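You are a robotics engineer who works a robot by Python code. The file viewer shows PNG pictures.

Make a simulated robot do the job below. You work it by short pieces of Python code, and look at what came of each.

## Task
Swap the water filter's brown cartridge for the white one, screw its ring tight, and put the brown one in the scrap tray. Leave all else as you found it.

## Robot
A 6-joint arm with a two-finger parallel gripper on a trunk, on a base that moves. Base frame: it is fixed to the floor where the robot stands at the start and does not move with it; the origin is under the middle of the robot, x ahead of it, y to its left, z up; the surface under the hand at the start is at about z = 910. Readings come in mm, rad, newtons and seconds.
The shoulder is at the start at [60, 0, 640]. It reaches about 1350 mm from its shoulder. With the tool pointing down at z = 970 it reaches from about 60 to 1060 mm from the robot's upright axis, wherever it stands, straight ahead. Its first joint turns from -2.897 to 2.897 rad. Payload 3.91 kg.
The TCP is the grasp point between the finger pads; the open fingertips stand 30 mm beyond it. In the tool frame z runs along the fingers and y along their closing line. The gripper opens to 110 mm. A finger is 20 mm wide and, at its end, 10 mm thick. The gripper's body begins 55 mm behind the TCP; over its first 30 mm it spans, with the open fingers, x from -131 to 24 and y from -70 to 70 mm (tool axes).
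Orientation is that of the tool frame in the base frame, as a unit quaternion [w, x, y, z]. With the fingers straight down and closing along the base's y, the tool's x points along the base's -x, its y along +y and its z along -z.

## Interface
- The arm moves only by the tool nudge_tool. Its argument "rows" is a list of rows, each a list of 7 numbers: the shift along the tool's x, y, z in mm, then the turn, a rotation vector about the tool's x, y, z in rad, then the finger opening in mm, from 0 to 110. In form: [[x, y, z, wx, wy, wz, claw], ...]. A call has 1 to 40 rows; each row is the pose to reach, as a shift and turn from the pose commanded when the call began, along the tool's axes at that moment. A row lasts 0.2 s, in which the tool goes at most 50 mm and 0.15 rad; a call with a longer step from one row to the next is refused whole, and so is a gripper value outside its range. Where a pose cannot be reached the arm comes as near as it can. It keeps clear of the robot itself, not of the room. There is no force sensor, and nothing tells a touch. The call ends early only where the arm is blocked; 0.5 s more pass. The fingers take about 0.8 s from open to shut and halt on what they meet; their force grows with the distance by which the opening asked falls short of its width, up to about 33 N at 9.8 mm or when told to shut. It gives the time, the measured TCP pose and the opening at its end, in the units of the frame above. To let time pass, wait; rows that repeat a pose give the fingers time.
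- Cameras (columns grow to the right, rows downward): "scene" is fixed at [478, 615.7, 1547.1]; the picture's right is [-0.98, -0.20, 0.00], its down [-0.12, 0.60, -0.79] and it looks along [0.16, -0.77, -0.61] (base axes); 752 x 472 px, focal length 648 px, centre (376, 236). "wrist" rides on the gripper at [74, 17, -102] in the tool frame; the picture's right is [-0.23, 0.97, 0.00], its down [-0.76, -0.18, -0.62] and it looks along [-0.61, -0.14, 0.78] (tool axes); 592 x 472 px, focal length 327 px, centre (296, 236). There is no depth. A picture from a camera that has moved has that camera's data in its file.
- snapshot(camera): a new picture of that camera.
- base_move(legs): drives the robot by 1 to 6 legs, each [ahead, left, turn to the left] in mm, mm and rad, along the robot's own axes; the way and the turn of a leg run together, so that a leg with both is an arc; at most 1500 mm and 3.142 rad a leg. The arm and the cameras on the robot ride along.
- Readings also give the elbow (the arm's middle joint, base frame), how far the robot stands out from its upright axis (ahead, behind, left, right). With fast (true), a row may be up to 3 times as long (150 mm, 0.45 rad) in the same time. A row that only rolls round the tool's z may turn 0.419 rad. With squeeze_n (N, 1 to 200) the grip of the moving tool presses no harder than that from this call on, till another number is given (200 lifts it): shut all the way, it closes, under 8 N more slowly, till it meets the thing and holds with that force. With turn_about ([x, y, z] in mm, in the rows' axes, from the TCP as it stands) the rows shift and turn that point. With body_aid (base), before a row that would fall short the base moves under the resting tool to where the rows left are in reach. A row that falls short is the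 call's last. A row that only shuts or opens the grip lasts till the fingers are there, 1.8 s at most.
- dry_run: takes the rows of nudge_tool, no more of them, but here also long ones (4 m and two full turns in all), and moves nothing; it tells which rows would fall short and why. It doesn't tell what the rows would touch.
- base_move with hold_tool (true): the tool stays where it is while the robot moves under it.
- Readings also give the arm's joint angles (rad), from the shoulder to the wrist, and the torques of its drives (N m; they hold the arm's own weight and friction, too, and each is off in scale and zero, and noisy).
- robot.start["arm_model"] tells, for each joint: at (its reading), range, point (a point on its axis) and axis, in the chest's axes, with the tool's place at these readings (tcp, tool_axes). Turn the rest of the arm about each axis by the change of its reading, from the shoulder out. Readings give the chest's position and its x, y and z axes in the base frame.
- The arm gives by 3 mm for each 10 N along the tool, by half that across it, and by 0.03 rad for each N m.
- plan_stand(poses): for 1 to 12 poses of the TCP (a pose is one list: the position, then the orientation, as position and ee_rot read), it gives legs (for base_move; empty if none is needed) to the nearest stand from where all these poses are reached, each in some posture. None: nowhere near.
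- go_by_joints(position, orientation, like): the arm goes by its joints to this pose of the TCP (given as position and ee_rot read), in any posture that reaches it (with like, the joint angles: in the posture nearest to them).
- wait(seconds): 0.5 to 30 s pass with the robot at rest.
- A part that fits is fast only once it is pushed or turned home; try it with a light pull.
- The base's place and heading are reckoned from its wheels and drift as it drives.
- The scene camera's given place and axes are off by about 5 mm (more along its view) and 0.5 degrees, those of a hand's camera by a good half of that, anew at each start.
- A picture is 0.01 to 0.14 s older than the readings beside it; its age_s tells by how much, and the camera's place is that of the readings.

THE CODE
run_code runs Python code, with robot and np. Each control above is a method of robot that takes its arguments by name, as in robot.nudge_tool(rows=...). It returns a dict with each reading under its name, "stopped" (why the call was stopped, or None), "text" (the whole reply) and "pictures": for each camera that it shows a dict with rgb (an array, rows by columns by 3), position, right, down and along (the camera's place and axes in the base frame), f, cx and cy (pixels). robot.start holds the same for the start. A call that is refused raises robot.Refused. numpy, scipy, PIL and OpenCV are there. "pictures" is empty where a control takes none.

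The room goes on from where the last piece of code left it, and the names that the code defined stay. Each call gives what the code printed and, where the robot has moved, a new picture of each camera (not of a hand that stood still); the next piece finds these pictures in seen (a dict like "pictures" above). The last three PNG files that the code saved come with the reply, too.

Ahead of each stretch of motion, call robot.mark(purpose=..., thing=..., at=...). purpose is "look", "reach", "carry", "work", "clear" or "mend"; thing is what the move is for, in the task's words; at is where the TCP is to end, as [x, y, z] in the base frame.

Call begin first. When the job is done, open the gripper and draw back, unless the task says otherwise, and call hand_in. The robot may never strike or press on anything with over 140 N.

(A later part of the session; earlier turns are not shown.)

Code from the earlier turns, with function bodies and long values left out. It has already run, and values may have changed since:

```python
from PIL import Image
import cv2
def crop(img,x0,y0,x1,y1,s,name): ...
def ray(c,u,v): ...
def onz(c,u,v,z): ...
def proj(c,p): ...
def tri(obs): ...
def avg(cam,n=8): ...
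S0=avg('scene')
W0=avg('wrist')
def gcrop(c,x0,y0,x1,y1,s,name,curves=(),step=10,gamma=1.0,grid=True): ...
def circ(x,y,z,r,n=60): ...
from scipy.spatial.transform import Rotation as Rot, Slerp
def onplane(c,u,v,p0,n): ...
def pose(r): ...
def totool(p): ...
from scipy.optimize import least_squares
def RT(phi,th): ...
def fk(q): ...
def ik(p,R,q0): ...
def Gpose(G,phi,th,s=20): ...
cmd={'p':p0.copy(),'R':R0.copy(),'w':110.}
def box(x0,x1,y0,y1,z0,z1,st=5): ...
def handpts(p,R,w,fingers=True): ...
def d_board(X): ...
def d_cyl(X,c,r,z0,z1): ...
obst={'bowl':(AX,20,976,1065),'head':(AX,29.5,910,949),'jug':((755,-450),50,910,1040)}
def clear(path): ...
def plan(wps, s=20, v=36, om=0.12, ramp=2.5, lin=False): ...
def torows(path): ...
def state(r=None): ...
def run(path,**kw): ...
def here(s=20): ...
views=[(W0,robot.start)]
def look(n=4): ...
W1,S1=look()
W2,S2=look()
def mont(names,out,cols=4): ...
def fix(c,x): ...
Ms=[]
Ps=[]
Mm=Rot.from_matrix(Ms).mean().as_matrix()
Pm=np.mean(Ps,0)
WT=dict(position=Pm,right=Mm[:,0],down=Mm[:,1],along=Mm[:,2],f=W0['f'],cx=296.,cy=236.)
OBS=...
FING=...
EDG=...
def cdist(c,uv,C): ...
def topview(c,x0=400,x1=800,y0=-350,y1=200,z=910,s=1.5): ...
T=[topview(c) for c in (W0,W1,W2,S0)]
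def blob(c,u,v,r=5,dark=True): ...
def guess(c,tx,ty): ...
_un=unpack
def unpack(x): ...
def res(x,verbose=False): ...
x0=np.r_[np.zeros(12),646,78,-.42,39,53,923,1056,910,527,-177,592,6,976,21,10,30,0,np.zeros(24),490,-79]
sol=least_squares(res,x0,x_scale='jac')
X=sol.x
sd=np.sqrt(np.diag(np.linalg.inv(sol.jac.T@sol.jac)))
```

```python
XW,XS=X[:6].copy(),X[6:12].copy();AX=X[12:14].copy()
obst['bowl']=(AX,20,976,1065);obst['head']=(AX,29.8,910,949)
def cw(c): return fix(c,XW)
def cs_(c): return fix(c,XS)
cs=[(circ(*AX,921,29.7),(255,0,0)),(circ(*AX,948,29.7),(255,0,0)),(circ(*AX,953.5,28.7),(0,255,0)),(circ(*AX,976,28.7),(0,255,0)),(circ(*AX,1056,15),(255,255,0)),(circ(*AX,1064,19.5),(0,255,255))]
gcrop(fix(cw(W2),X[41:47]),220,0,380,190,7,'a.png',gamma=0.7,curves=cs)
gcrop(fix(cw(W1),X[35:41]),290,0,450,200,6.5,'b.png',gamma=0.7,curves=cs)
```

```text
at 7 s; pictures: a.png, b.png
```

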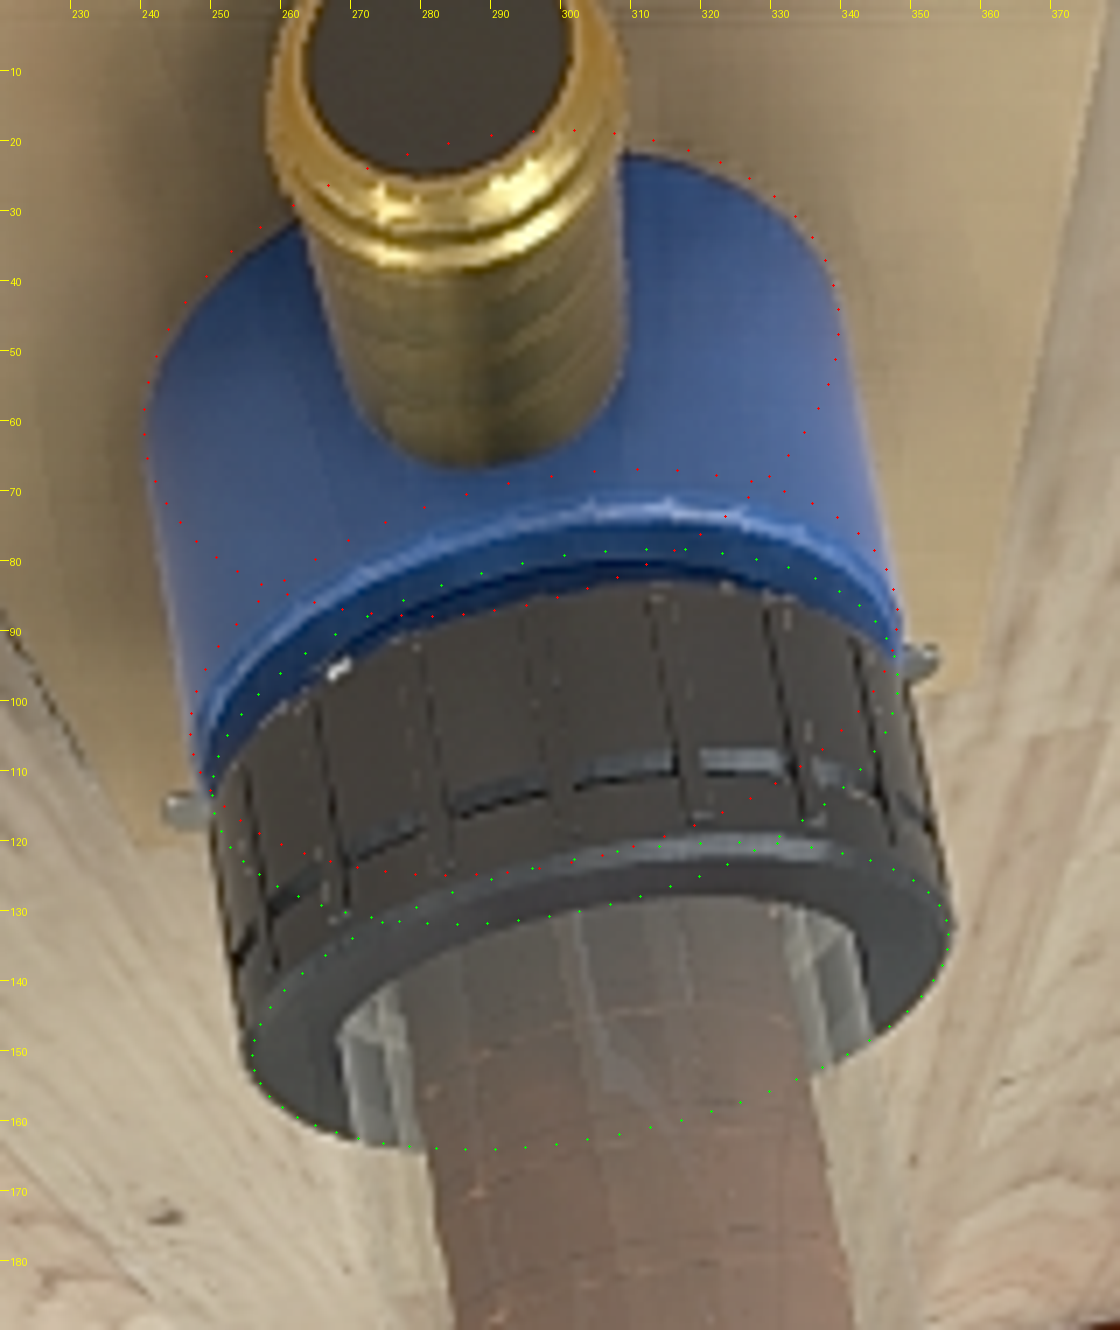

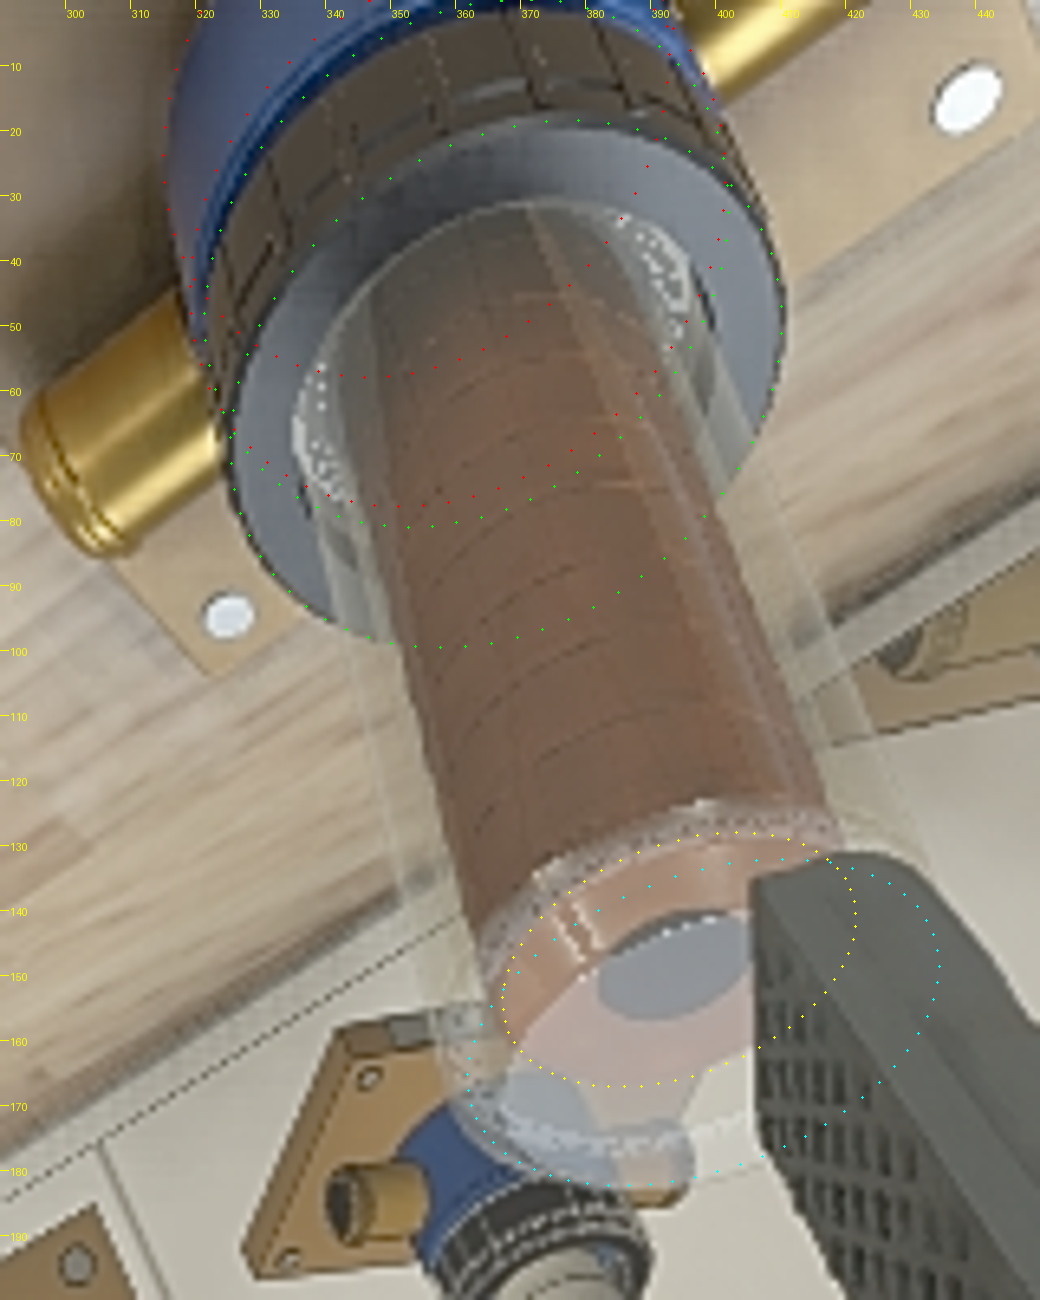

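```python
ZG=967.5
pc=plan([here(),[*AX,ZG,-110,45,76]],v=22);print(len(pc),clear(pc))
run(pc);W3,S3=look()
cs=[(circ(*AX,950.5,29.7),(255,0,0)),(circ(*AX,955.5,29),(0,255,0)),(circ(*AX,976,28.7),(0,255,0))]
gcrop(cw(W3),180,60,460,290,5,'a.png',gamma=0.7,curves=cs)
```

```text
6 {'board': np.float64(75.3), 'top': np.float64(43.4), 'bowl': np.float64(12.5), 'head': np.float64(9.3), 'jug': np.float64(441.4)}
t 8.7 p [654.8  94.6 981.9] err(base) [-0.2  1.3  0.3] rot err [-0.003  0.004 -0.002] w 76.6 stop None 
  q [-0.346, 0.155, 0.0, 1.662, -0.602, 1.84, 2.257] tq [-0.52, -34.57, 0.27, -20.58, -0.91, 0.74, -0.14]
at 9 s; pictures: scene, wrist, a.png
```

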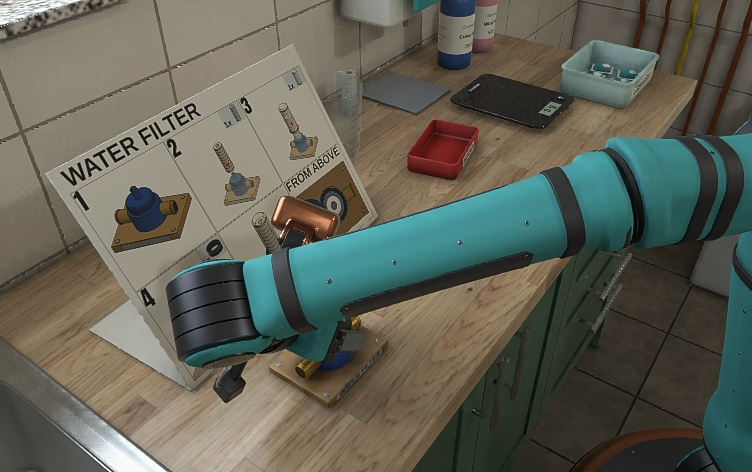

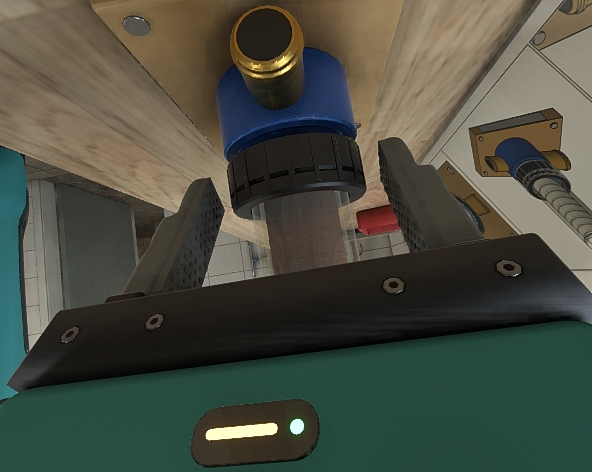

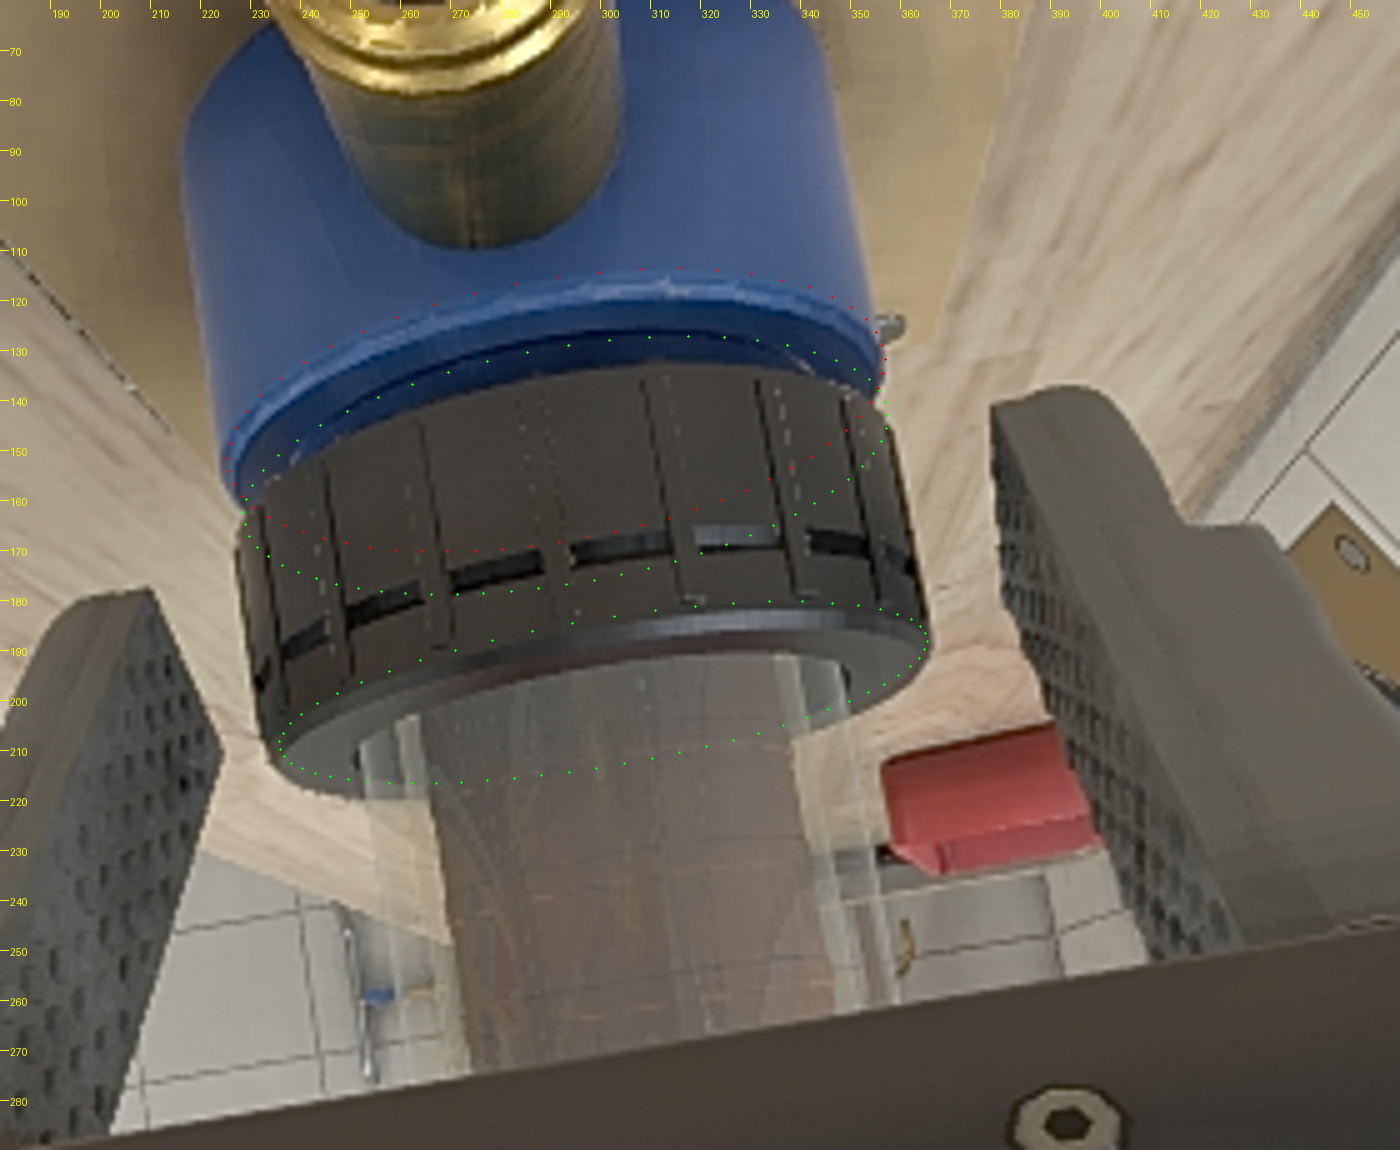

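```python
robot.mark(purpose='work',thing='ring',at=list(Gpose([*AX,ZG],95,45)[0]))
def grip(w,**kw): return run([(cmd['p'],cmd['R'],w)],**kw)
grip(0);W4,S4=look(2)
pd=plan([here(),[*AX,ZG+.3,-70,45,0]],om=0.11);print(len(pd))
run(pd);W5,S5=look()
gcrop(W4,200,90,420,250,5,'t0.png',gamma=0.6);gcrop(W5,200,90,420,250,5,'t1.png',gamma=0.6);mont(['t0.png','t1.png'],'a.png',1)
```

```text
t 9.7 p [655.   93.9 982. ] err(base) [0.  0.6 0.4] rot err [-0.005 -0.001  0.002] w 57.9 stop None 
  q [-0.346, 0.154, 0.0, 1.662, -0.604, 1.836, 2.26] tq [-2.63, -37.94, 0.76, -20.71, -0.48, 1.58, -0.06]
9
t 12.0 p [645.1  93.5 982.4] err(base) [-0.2  0.2  0.5] rot err [-0.001 -0.006 -0.004] w 57.9 stop None 
  q [-0.408, -0.012, 0.0, 1.857, -0.801, 1.415, 1.815] tq [-3.87, -26.29, 0.36, -19.67, -0.08, 1.08, -0.1]
at 12 s; pictures: scene, wrist, a.png
```

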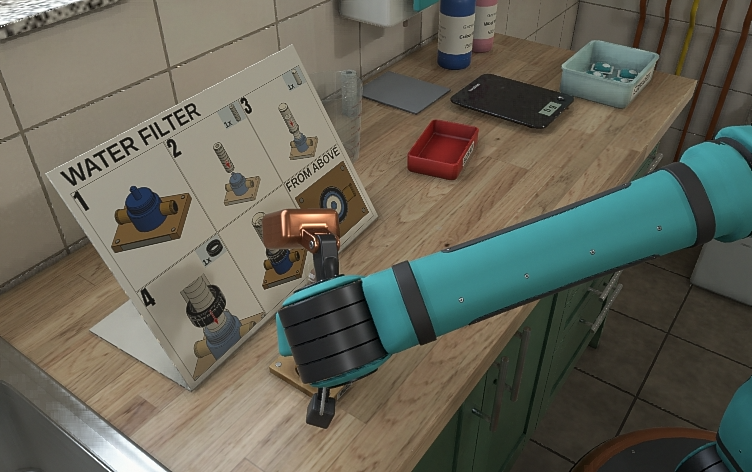

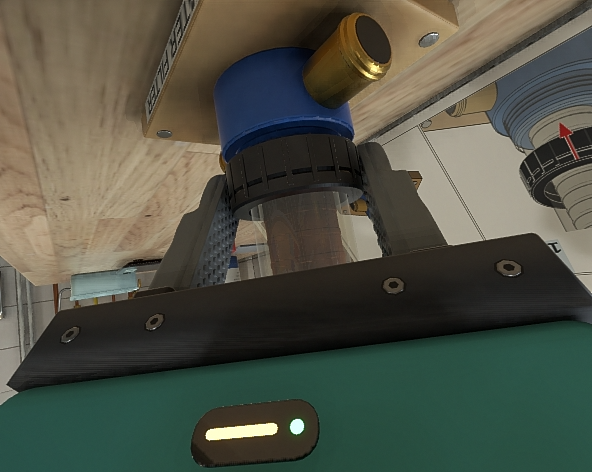

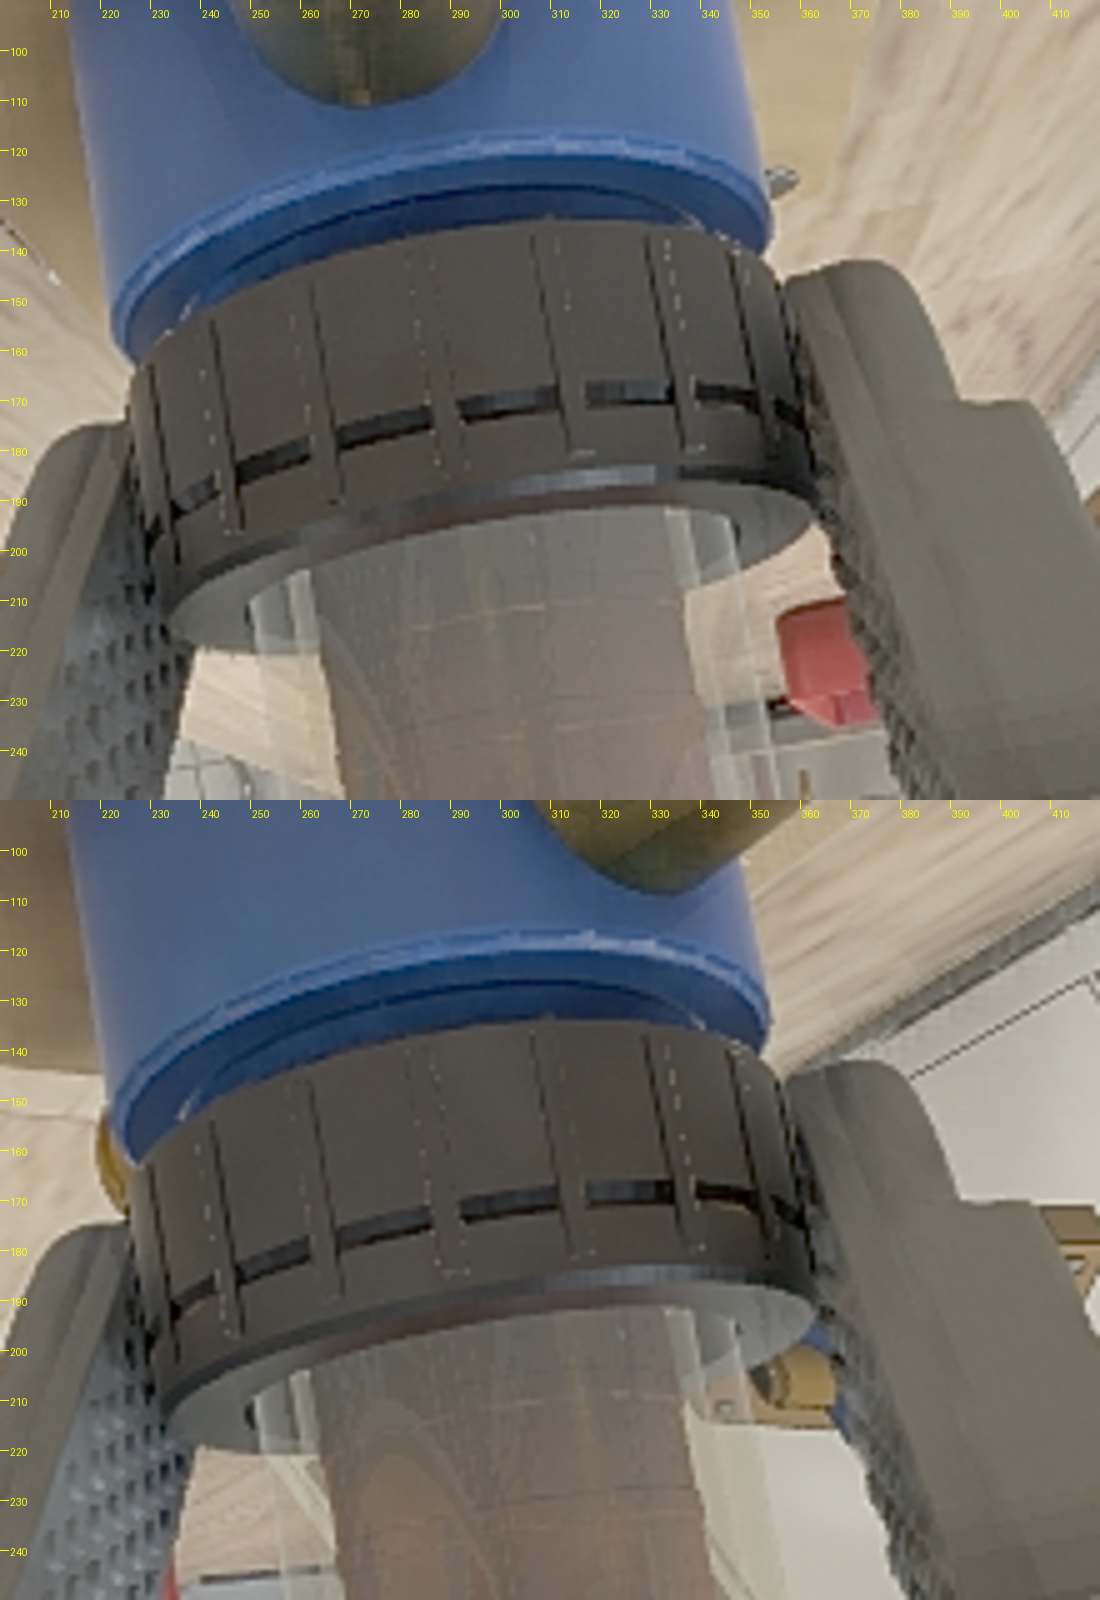

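```python
pd=plan([here(),[*AX,ZG+1.9,97,45,0]],om=0.12);print(len(pd),clear([(p,R,58) for p,R,w in pd]))
run(pd);W6,S6=look()
gcrop(W6,200,90,420,250,5,'a.png',gamma=0.6)
```

```text
27 {'board': np.float64(63.8), 'top': np.float64(43.7), 'bowl': np.float64(9.0), 'head': np.float64(4.7), 'jug': np.float64(269.4)}
t 17.7 p [650.9  66.4 985. ] err(base) [-1.   0.5  1.5] rot err [ 0.003  0.006 -0.002] w 57.9 stop None 
  q [0.127, 0.04, 0.0, 1.796, 0.757, 1.555, -1.929] tq [-0.54, -32.73, 0.45, -22.07, 0.87, 1.82, -0.39]
at 18 s; pictures: scene, wrist, a.png
```

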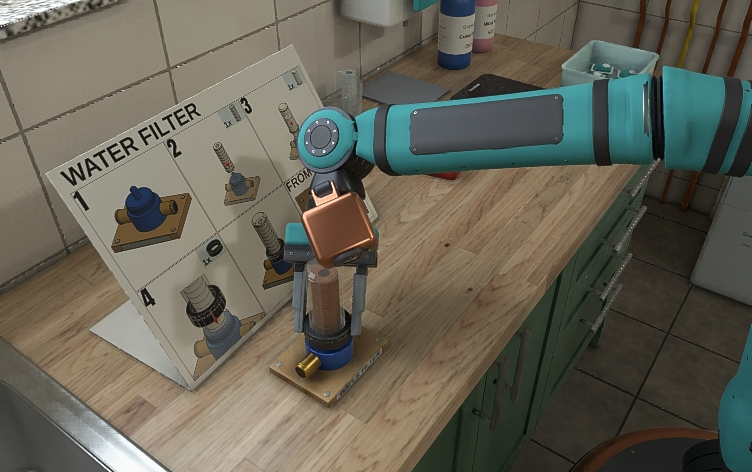

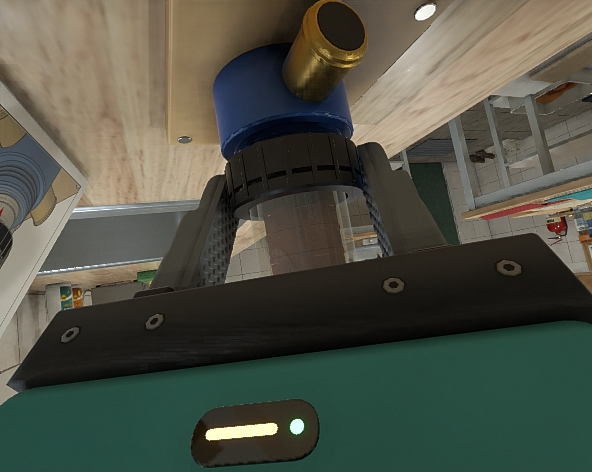

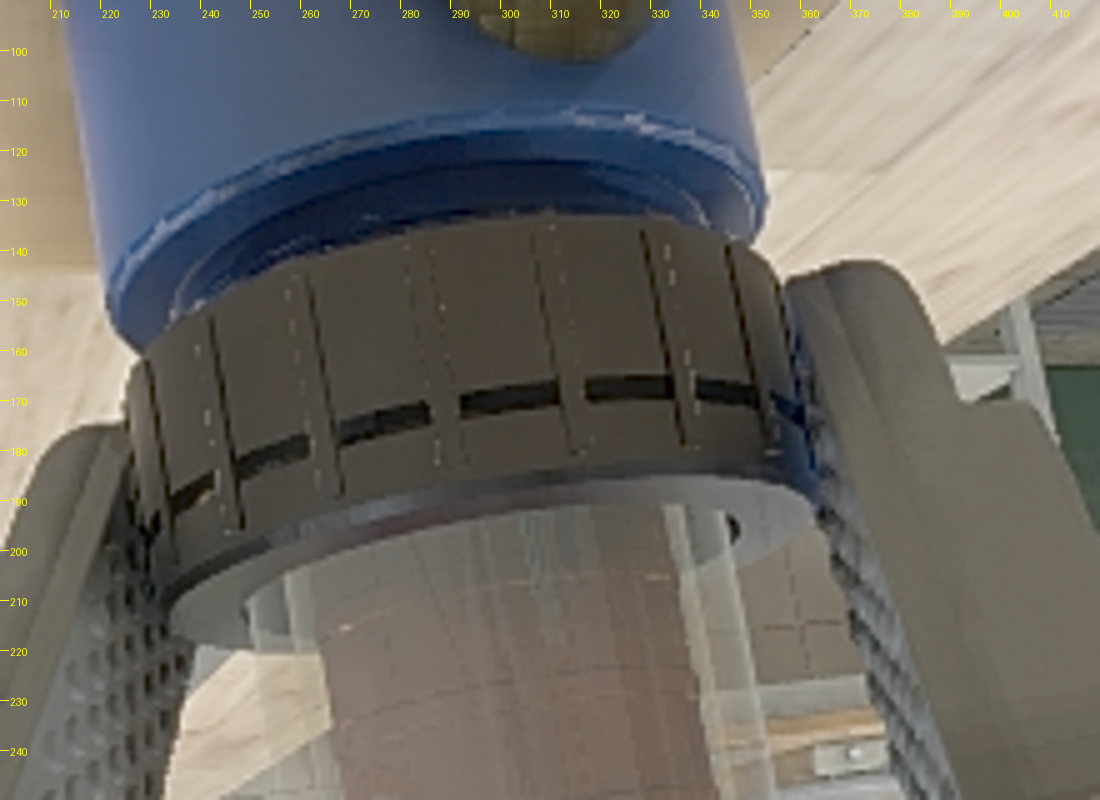

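```python
run([(*Gpose([*AX,ZG+6],97,45),0)]);W7,S7=look()
gcrop(W7,200,90,420,250,5,'a.png',gamma=0.6)
```

```text
t 18.2 p [650.9  66.4 985. ] err(base) [-1.   0.5 -2.6] rot err [0.002 0.006 0.003] w 57.9 stop None 
  q [0.127, 0.04, 0.0, 1.794, 0.756, 1.557, -1.93] tq [-1.4, -36.4, 0.53, -26.67, 2.41, 1.58, -0.34]
at 18 s; pictures: scene, wrist, a.png
```

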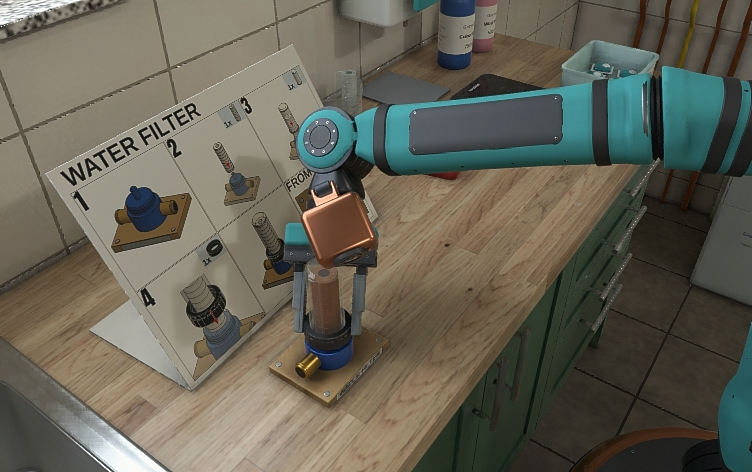

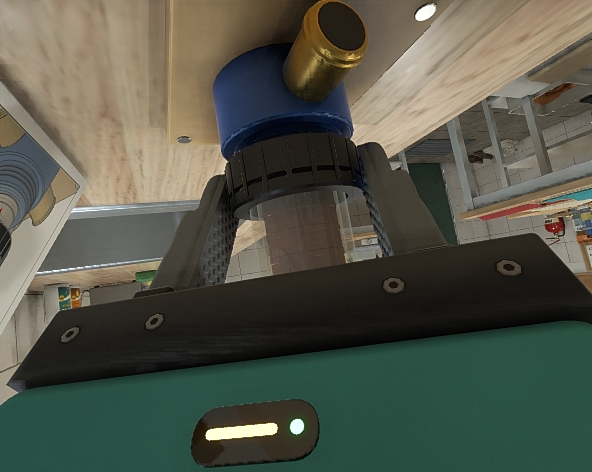

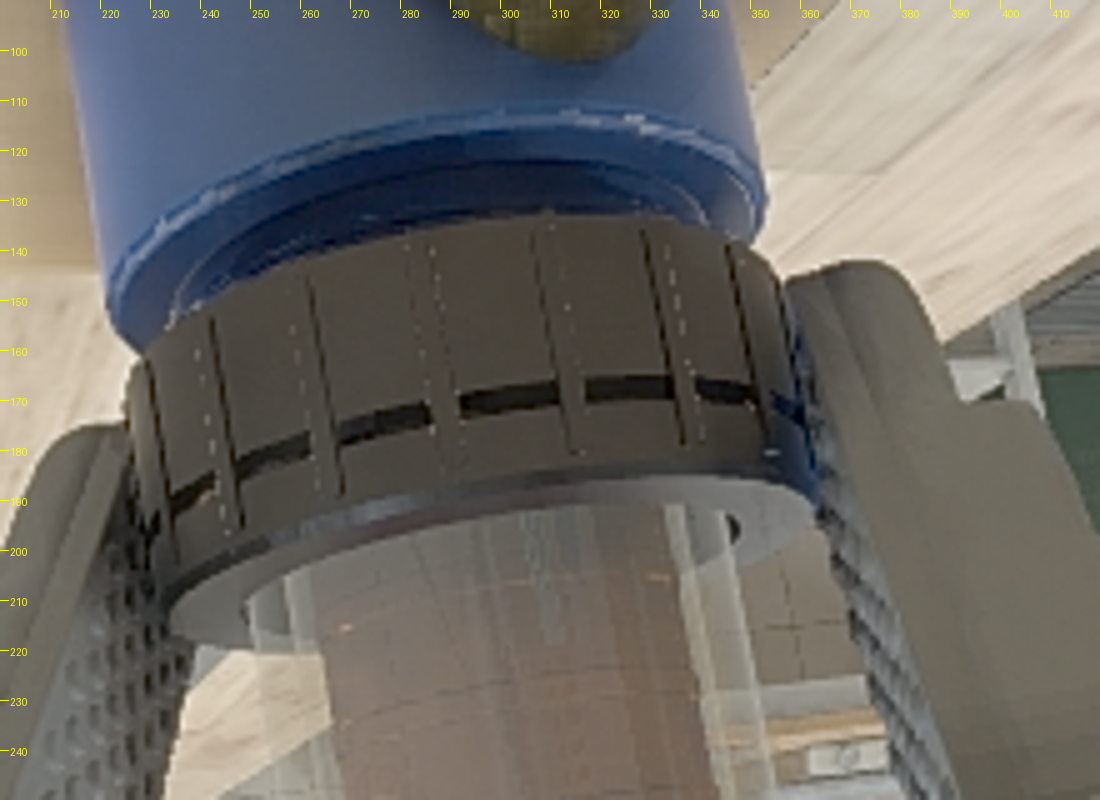

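```python
def regrip(z,ph_to,w=76,om=0.135):
    h=here()
    path=[(*Gpose([*AX,z],h[3],45),w)]+plan([[*AX,z,h[3],45,w],[*AX,z,ph_to,45,w]],om=om,ramp=2)
    return path
z=ZG+2.4
run(regrip(z,-110));grip(0)
pd=plan([here(),[*AX,z+2.3+1.5,97,45,0]],om=0.125,lin=True);print(len(pd))
run(pd);W8,S8=look()
gcrop(W8,200,70,420,250,5,'a.png',gamma=0.6)
```

```text
t 24.7 p [654.6  93.8 985.4] err(base) [-0.4  0.5  1.4] rot err [-0.001 -0.005 -0.001] w 76.0 stop None 
  q [-0.346, 0.154, 0.0, 1.658, -0.6, 1.841, 2.26] tq [-0.66, -34.97, 0.4, -21.22, -0.77, 0.84, -0.14]
t 25.8 p [654.7  94.2 985.9] err(base) [-0.3  0.9  1.9] rot err [-0.003 -0.005  0.001] w 58.2 stop None 
  q [-0.346, 0.154, 0.0, 1.656, -0.602, 1.841, 2.26] tq [-2.51, -37.65, 0.75, -20.45, -0.32, 1.76, -0.18]
32
t 32.6 p [651.8  65.2 987. ] err(base) [-0.1 -0.7 -0.8] rot err [ 0.001  0.001 -0.002] w 58.2 stop None 
  q [0.127, 0.037, 0.0, 1.792, 0.756, 1.557, -1.927] tq [-3.06, -36.5, 0.43, -24.52, 2.03, 2.57, -0.45]
at 33 s; pictures: scene, wrist, a.png
```

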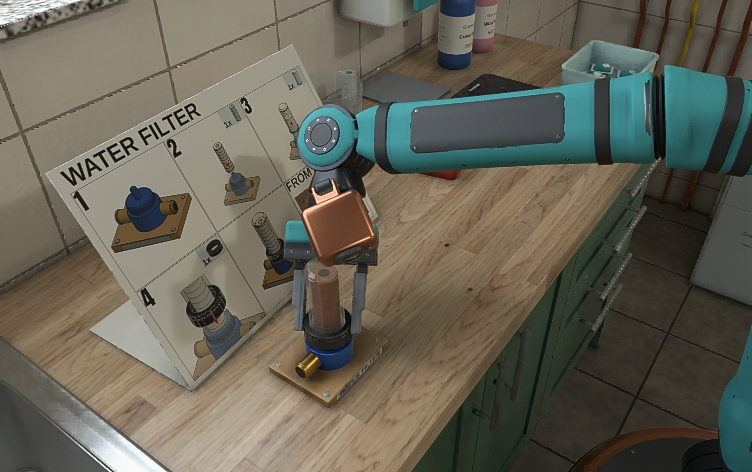

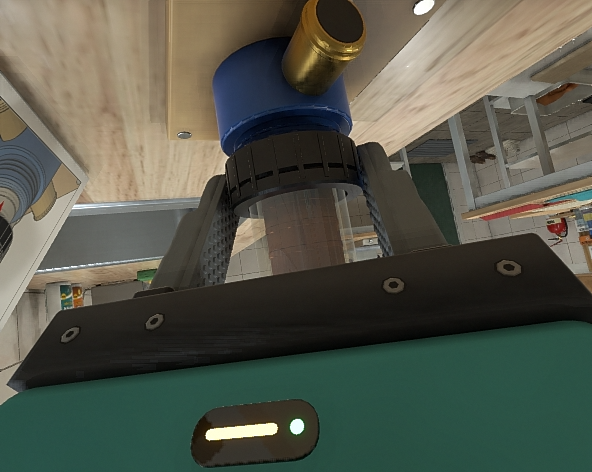

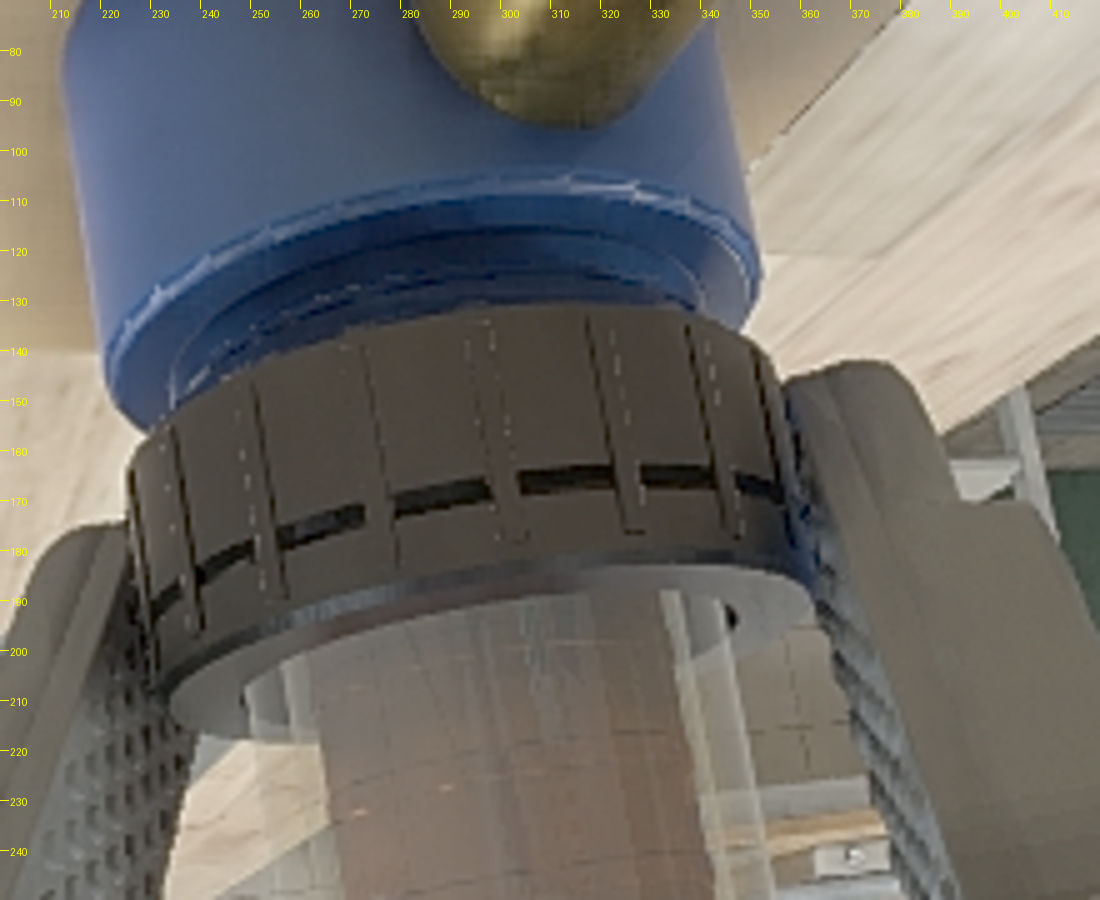

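```python
run([(*Gpose([*AX,here()[2]+3],97,45),0)]);W9,S9=look()
gcrop(W9,200,70,420,250,5,'a.png',gamma=0.6)
```

```text
t 33.1 p [651.9  65.2 987. ] err(base) [ 0.  -0.7 -3.8] rot err [-0.002  0.002  0.001] w 58.2 stop None 
  q [0.127, 0.038, 0.0, 1.791, 0.754, 1.559, -1.929] tq [-2.1, -40.23, 0.34, -27.15, 2.99, 2.49, -0.36]
at 33 s; pictures: scene, wrist, a.png
```

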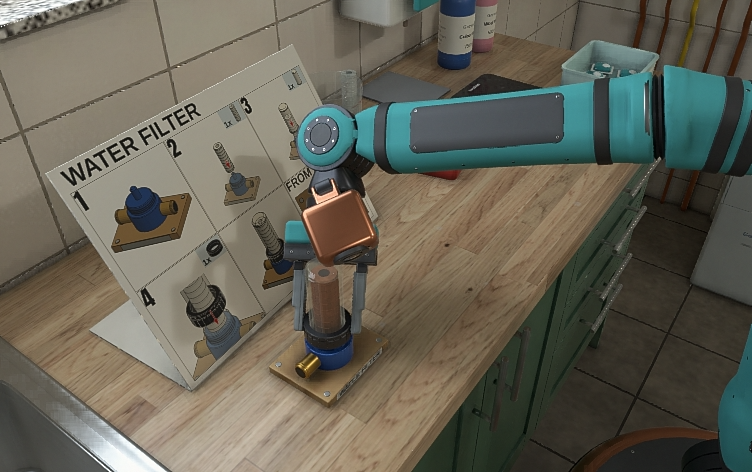

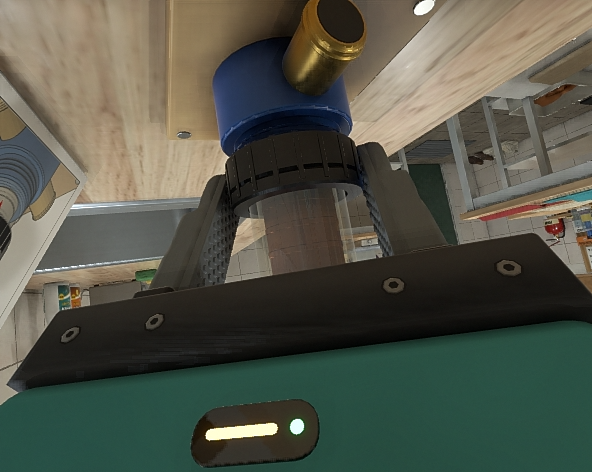

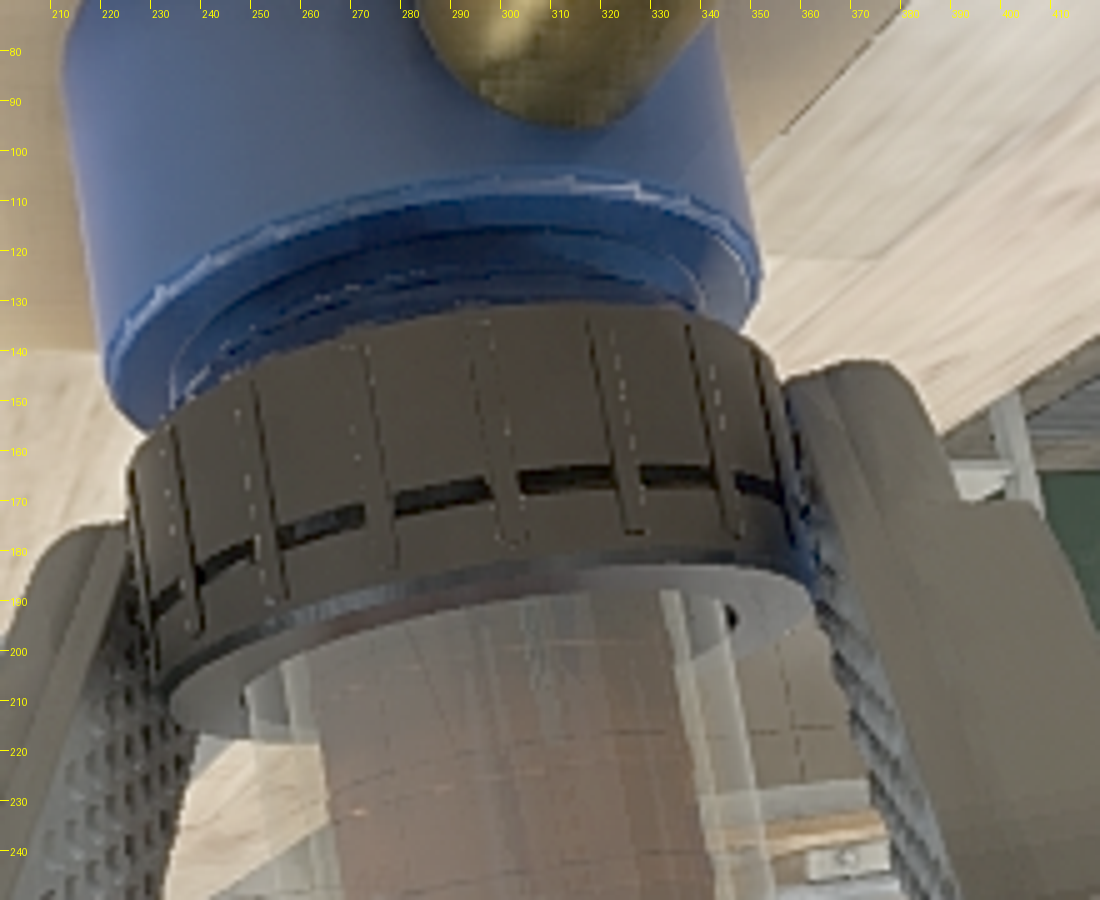

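```python
def loosen(z,lift=3.5):
    run(regrip(z,-110));grip(0)
    pd=plan([here(),[*AX,z+1.4+1,65,45,0],[*AX,z+1.7+lift+.8,97,45,0]],om=0.125,lin=True)
    run(pd);W,S=look();gcrop(W,200,70,420,250,5,'a.png',gamma=0.6);return W,S
W10,S10=loosen(ZG+2.8)
```

```text
t 39.8 p [654.6  94.1 985.1] err(base) [-0.4  0.8  0.7] rot err [-0.002 -0.004 -0.003] w 76.4 stop None 
  q [-0.344, 0.154, 0.0, 1.658, -0.6, 1.843, 2.262] tq [-0.67, -34.47, 0.45, -21.02, -0.77, 0.9, -0.15]
t 40.7 p [655.4  93.6 984.7] err(base) [0.4 0.3 0.3] rot err [-0.002 -0.003 -0.   ] w 57.7 stop None 
  q [-0.346, 0.154, 0.0, 1.656, -0.602, 1.843, 2.26] tq [-2.73, -36.1, 0.46, -19.33, -0.09, 1.46, -0.12]
t 47.6 p [651.3  66.9 986.8] err(base) [-0.6  1.  -3.6] rot err [-0.001  0.005 -0.002] w 57.7 stop None 
  q [0.127, 0.037, 0.0, 1.792, 0.754, 1.557, -1.923] tq [-2.11, -39.96, 0.38, -26.56, 2.62, 2.92, -0.44]
at 48 s; pictures: scene, wrist, a.png
```

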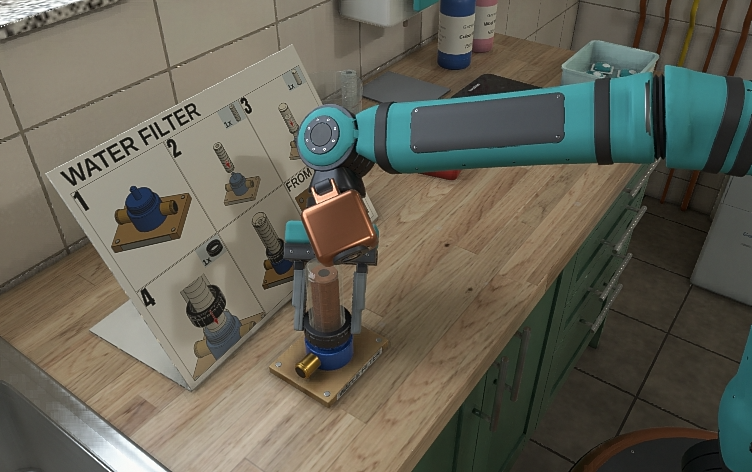

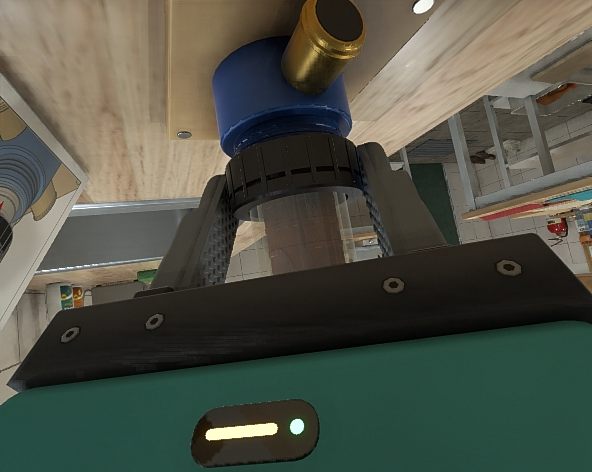

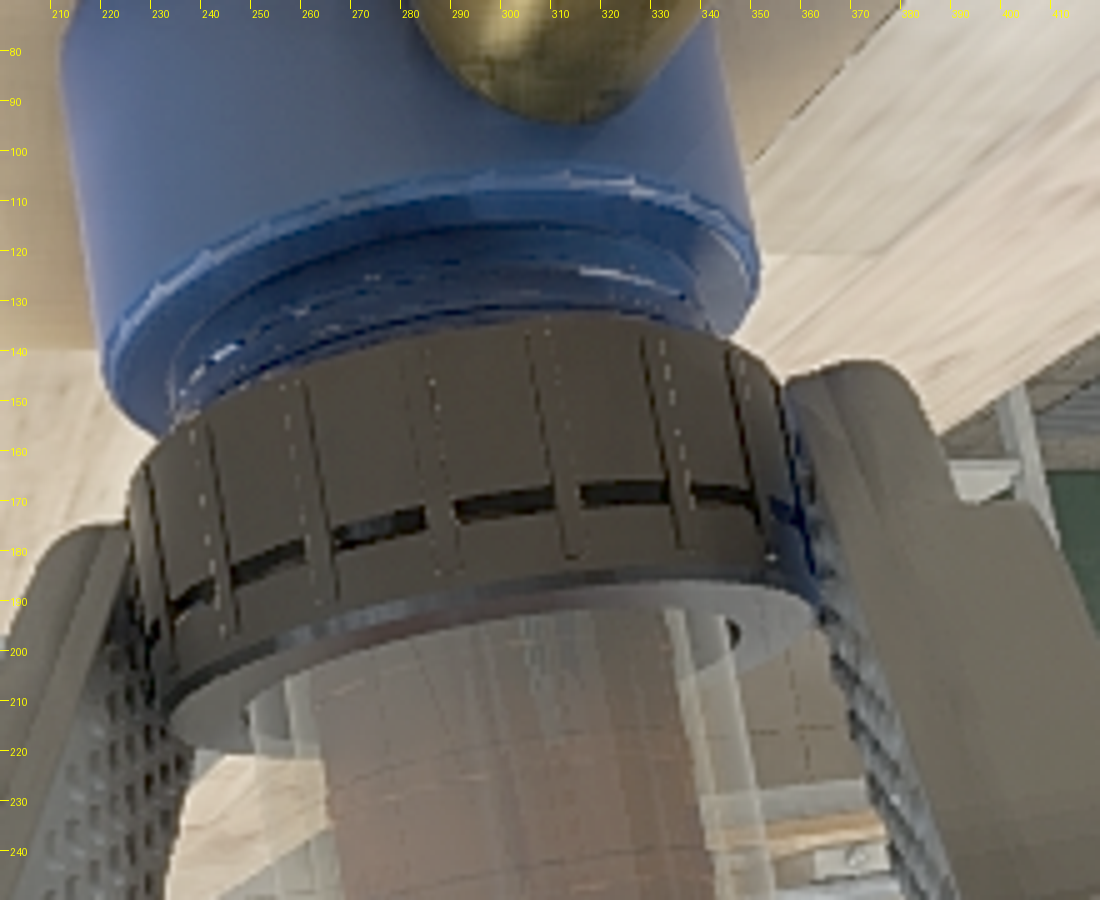

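```python
W11,S11=loosen(ZG+4.6)
```

```text
t 54.1 p [654.2  94.5 987.3] err(base) [-0.8  1.2  1.1] rot err [-0.001 -0.003 -0.004] w 75.9 stop None 
  q [-0.346, 0.152, 0.0, 1.656, -0.6, 1.843, 2.258] tq [-0.68, -34.51, 0.47, -21.23, -0.77, 0.84, -0.15]
t 55.1 p [654.4  94.4 986.6] err(base) [-0.6  1.1  0.4] rot err [-0.003 -0.006 -0.002] w 57.3 stop None 
  q [-0.346, 0.154, 0.0, 1.655, -0.604, 1.843, 2.26] tq [-2.98, -35.53, 0.55, -19.2, -0.07, 1.45, -0.15]
t 61.9 p [652.   65.4 989.1] err(base) [ 0.1 -0.5 -3.1] rot err [-0.003  0.001 -0.   ] w 57.3 stop None 
  q [0.127, 0.035, 0.0, 1.789, 0.754, 1.559, -1.925] tq [-2.24, -39.09, 0.51, -26.72, 2.69, 1.94, -0.3]
at 62 s; pictures: scene, wrist, a.png
```

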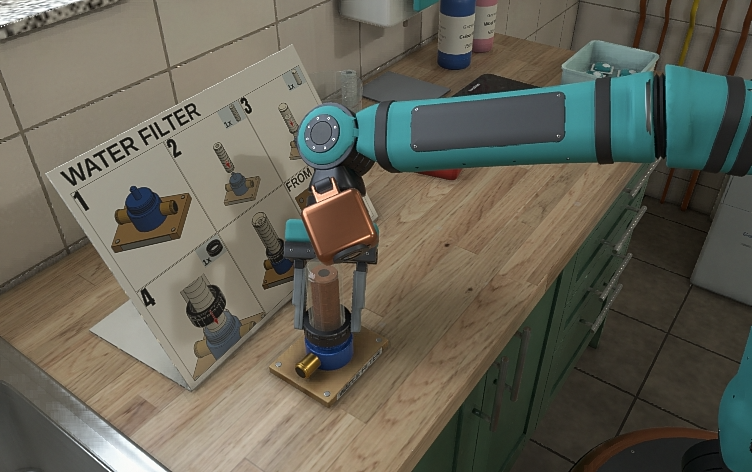

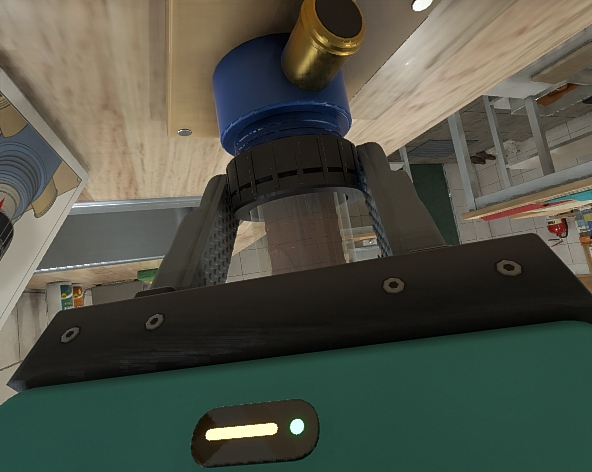

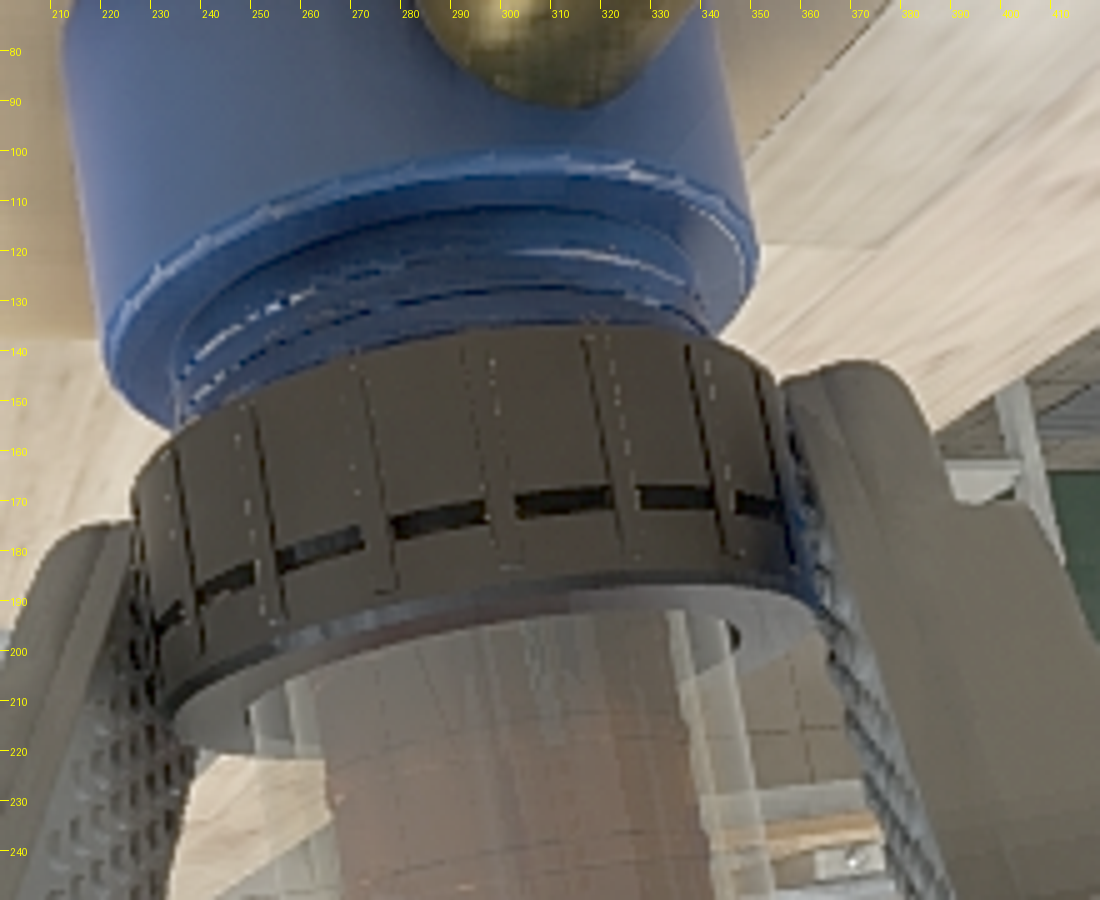

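```python
W12,S12=loosen(ZG+6.5)
```

```text
t 68.6 p [653.   95.  988.6] err(base) [-2.   1.7  0.5] rot err [-0.002  0.001  0.001] w 76.2 stop None 
  q [-0.346, 0.152, 0.0, 1.653, -0.602, 1.847, 2.251] tq [-1.36, -34.72, 0.56, -20.47, -0.84, 0.77, -0.15]
t 69.6 p [653.9  94.1 988.7] err(base) [-1.1  0.8  0.6] rot err [-0.002  0.     0.003] w 57.6 stop None 
  q [-0.346, 0.152, 0.0, 1.651, -0.604, 1.847, 2.25] tq [-2.61, -35.79, 0.4, -19.5, -0.12, 1.59, -0.13]
t 76.4 p [650.9  66.3 990.9] err(base) [-1.   0.4 -3.2] rot err [ 0.001 -0.002 -0.01 ] w 57.5 stop None 
  q [0.127, 0.031, 0.0, 1.789, 0.759, 1.555, -1.922] tq [-1.83, -38.9, 0.65, -25.84, 2.24, 3.21, -0.19]
at 76 s; pictures: scene, wrist, a.png
```

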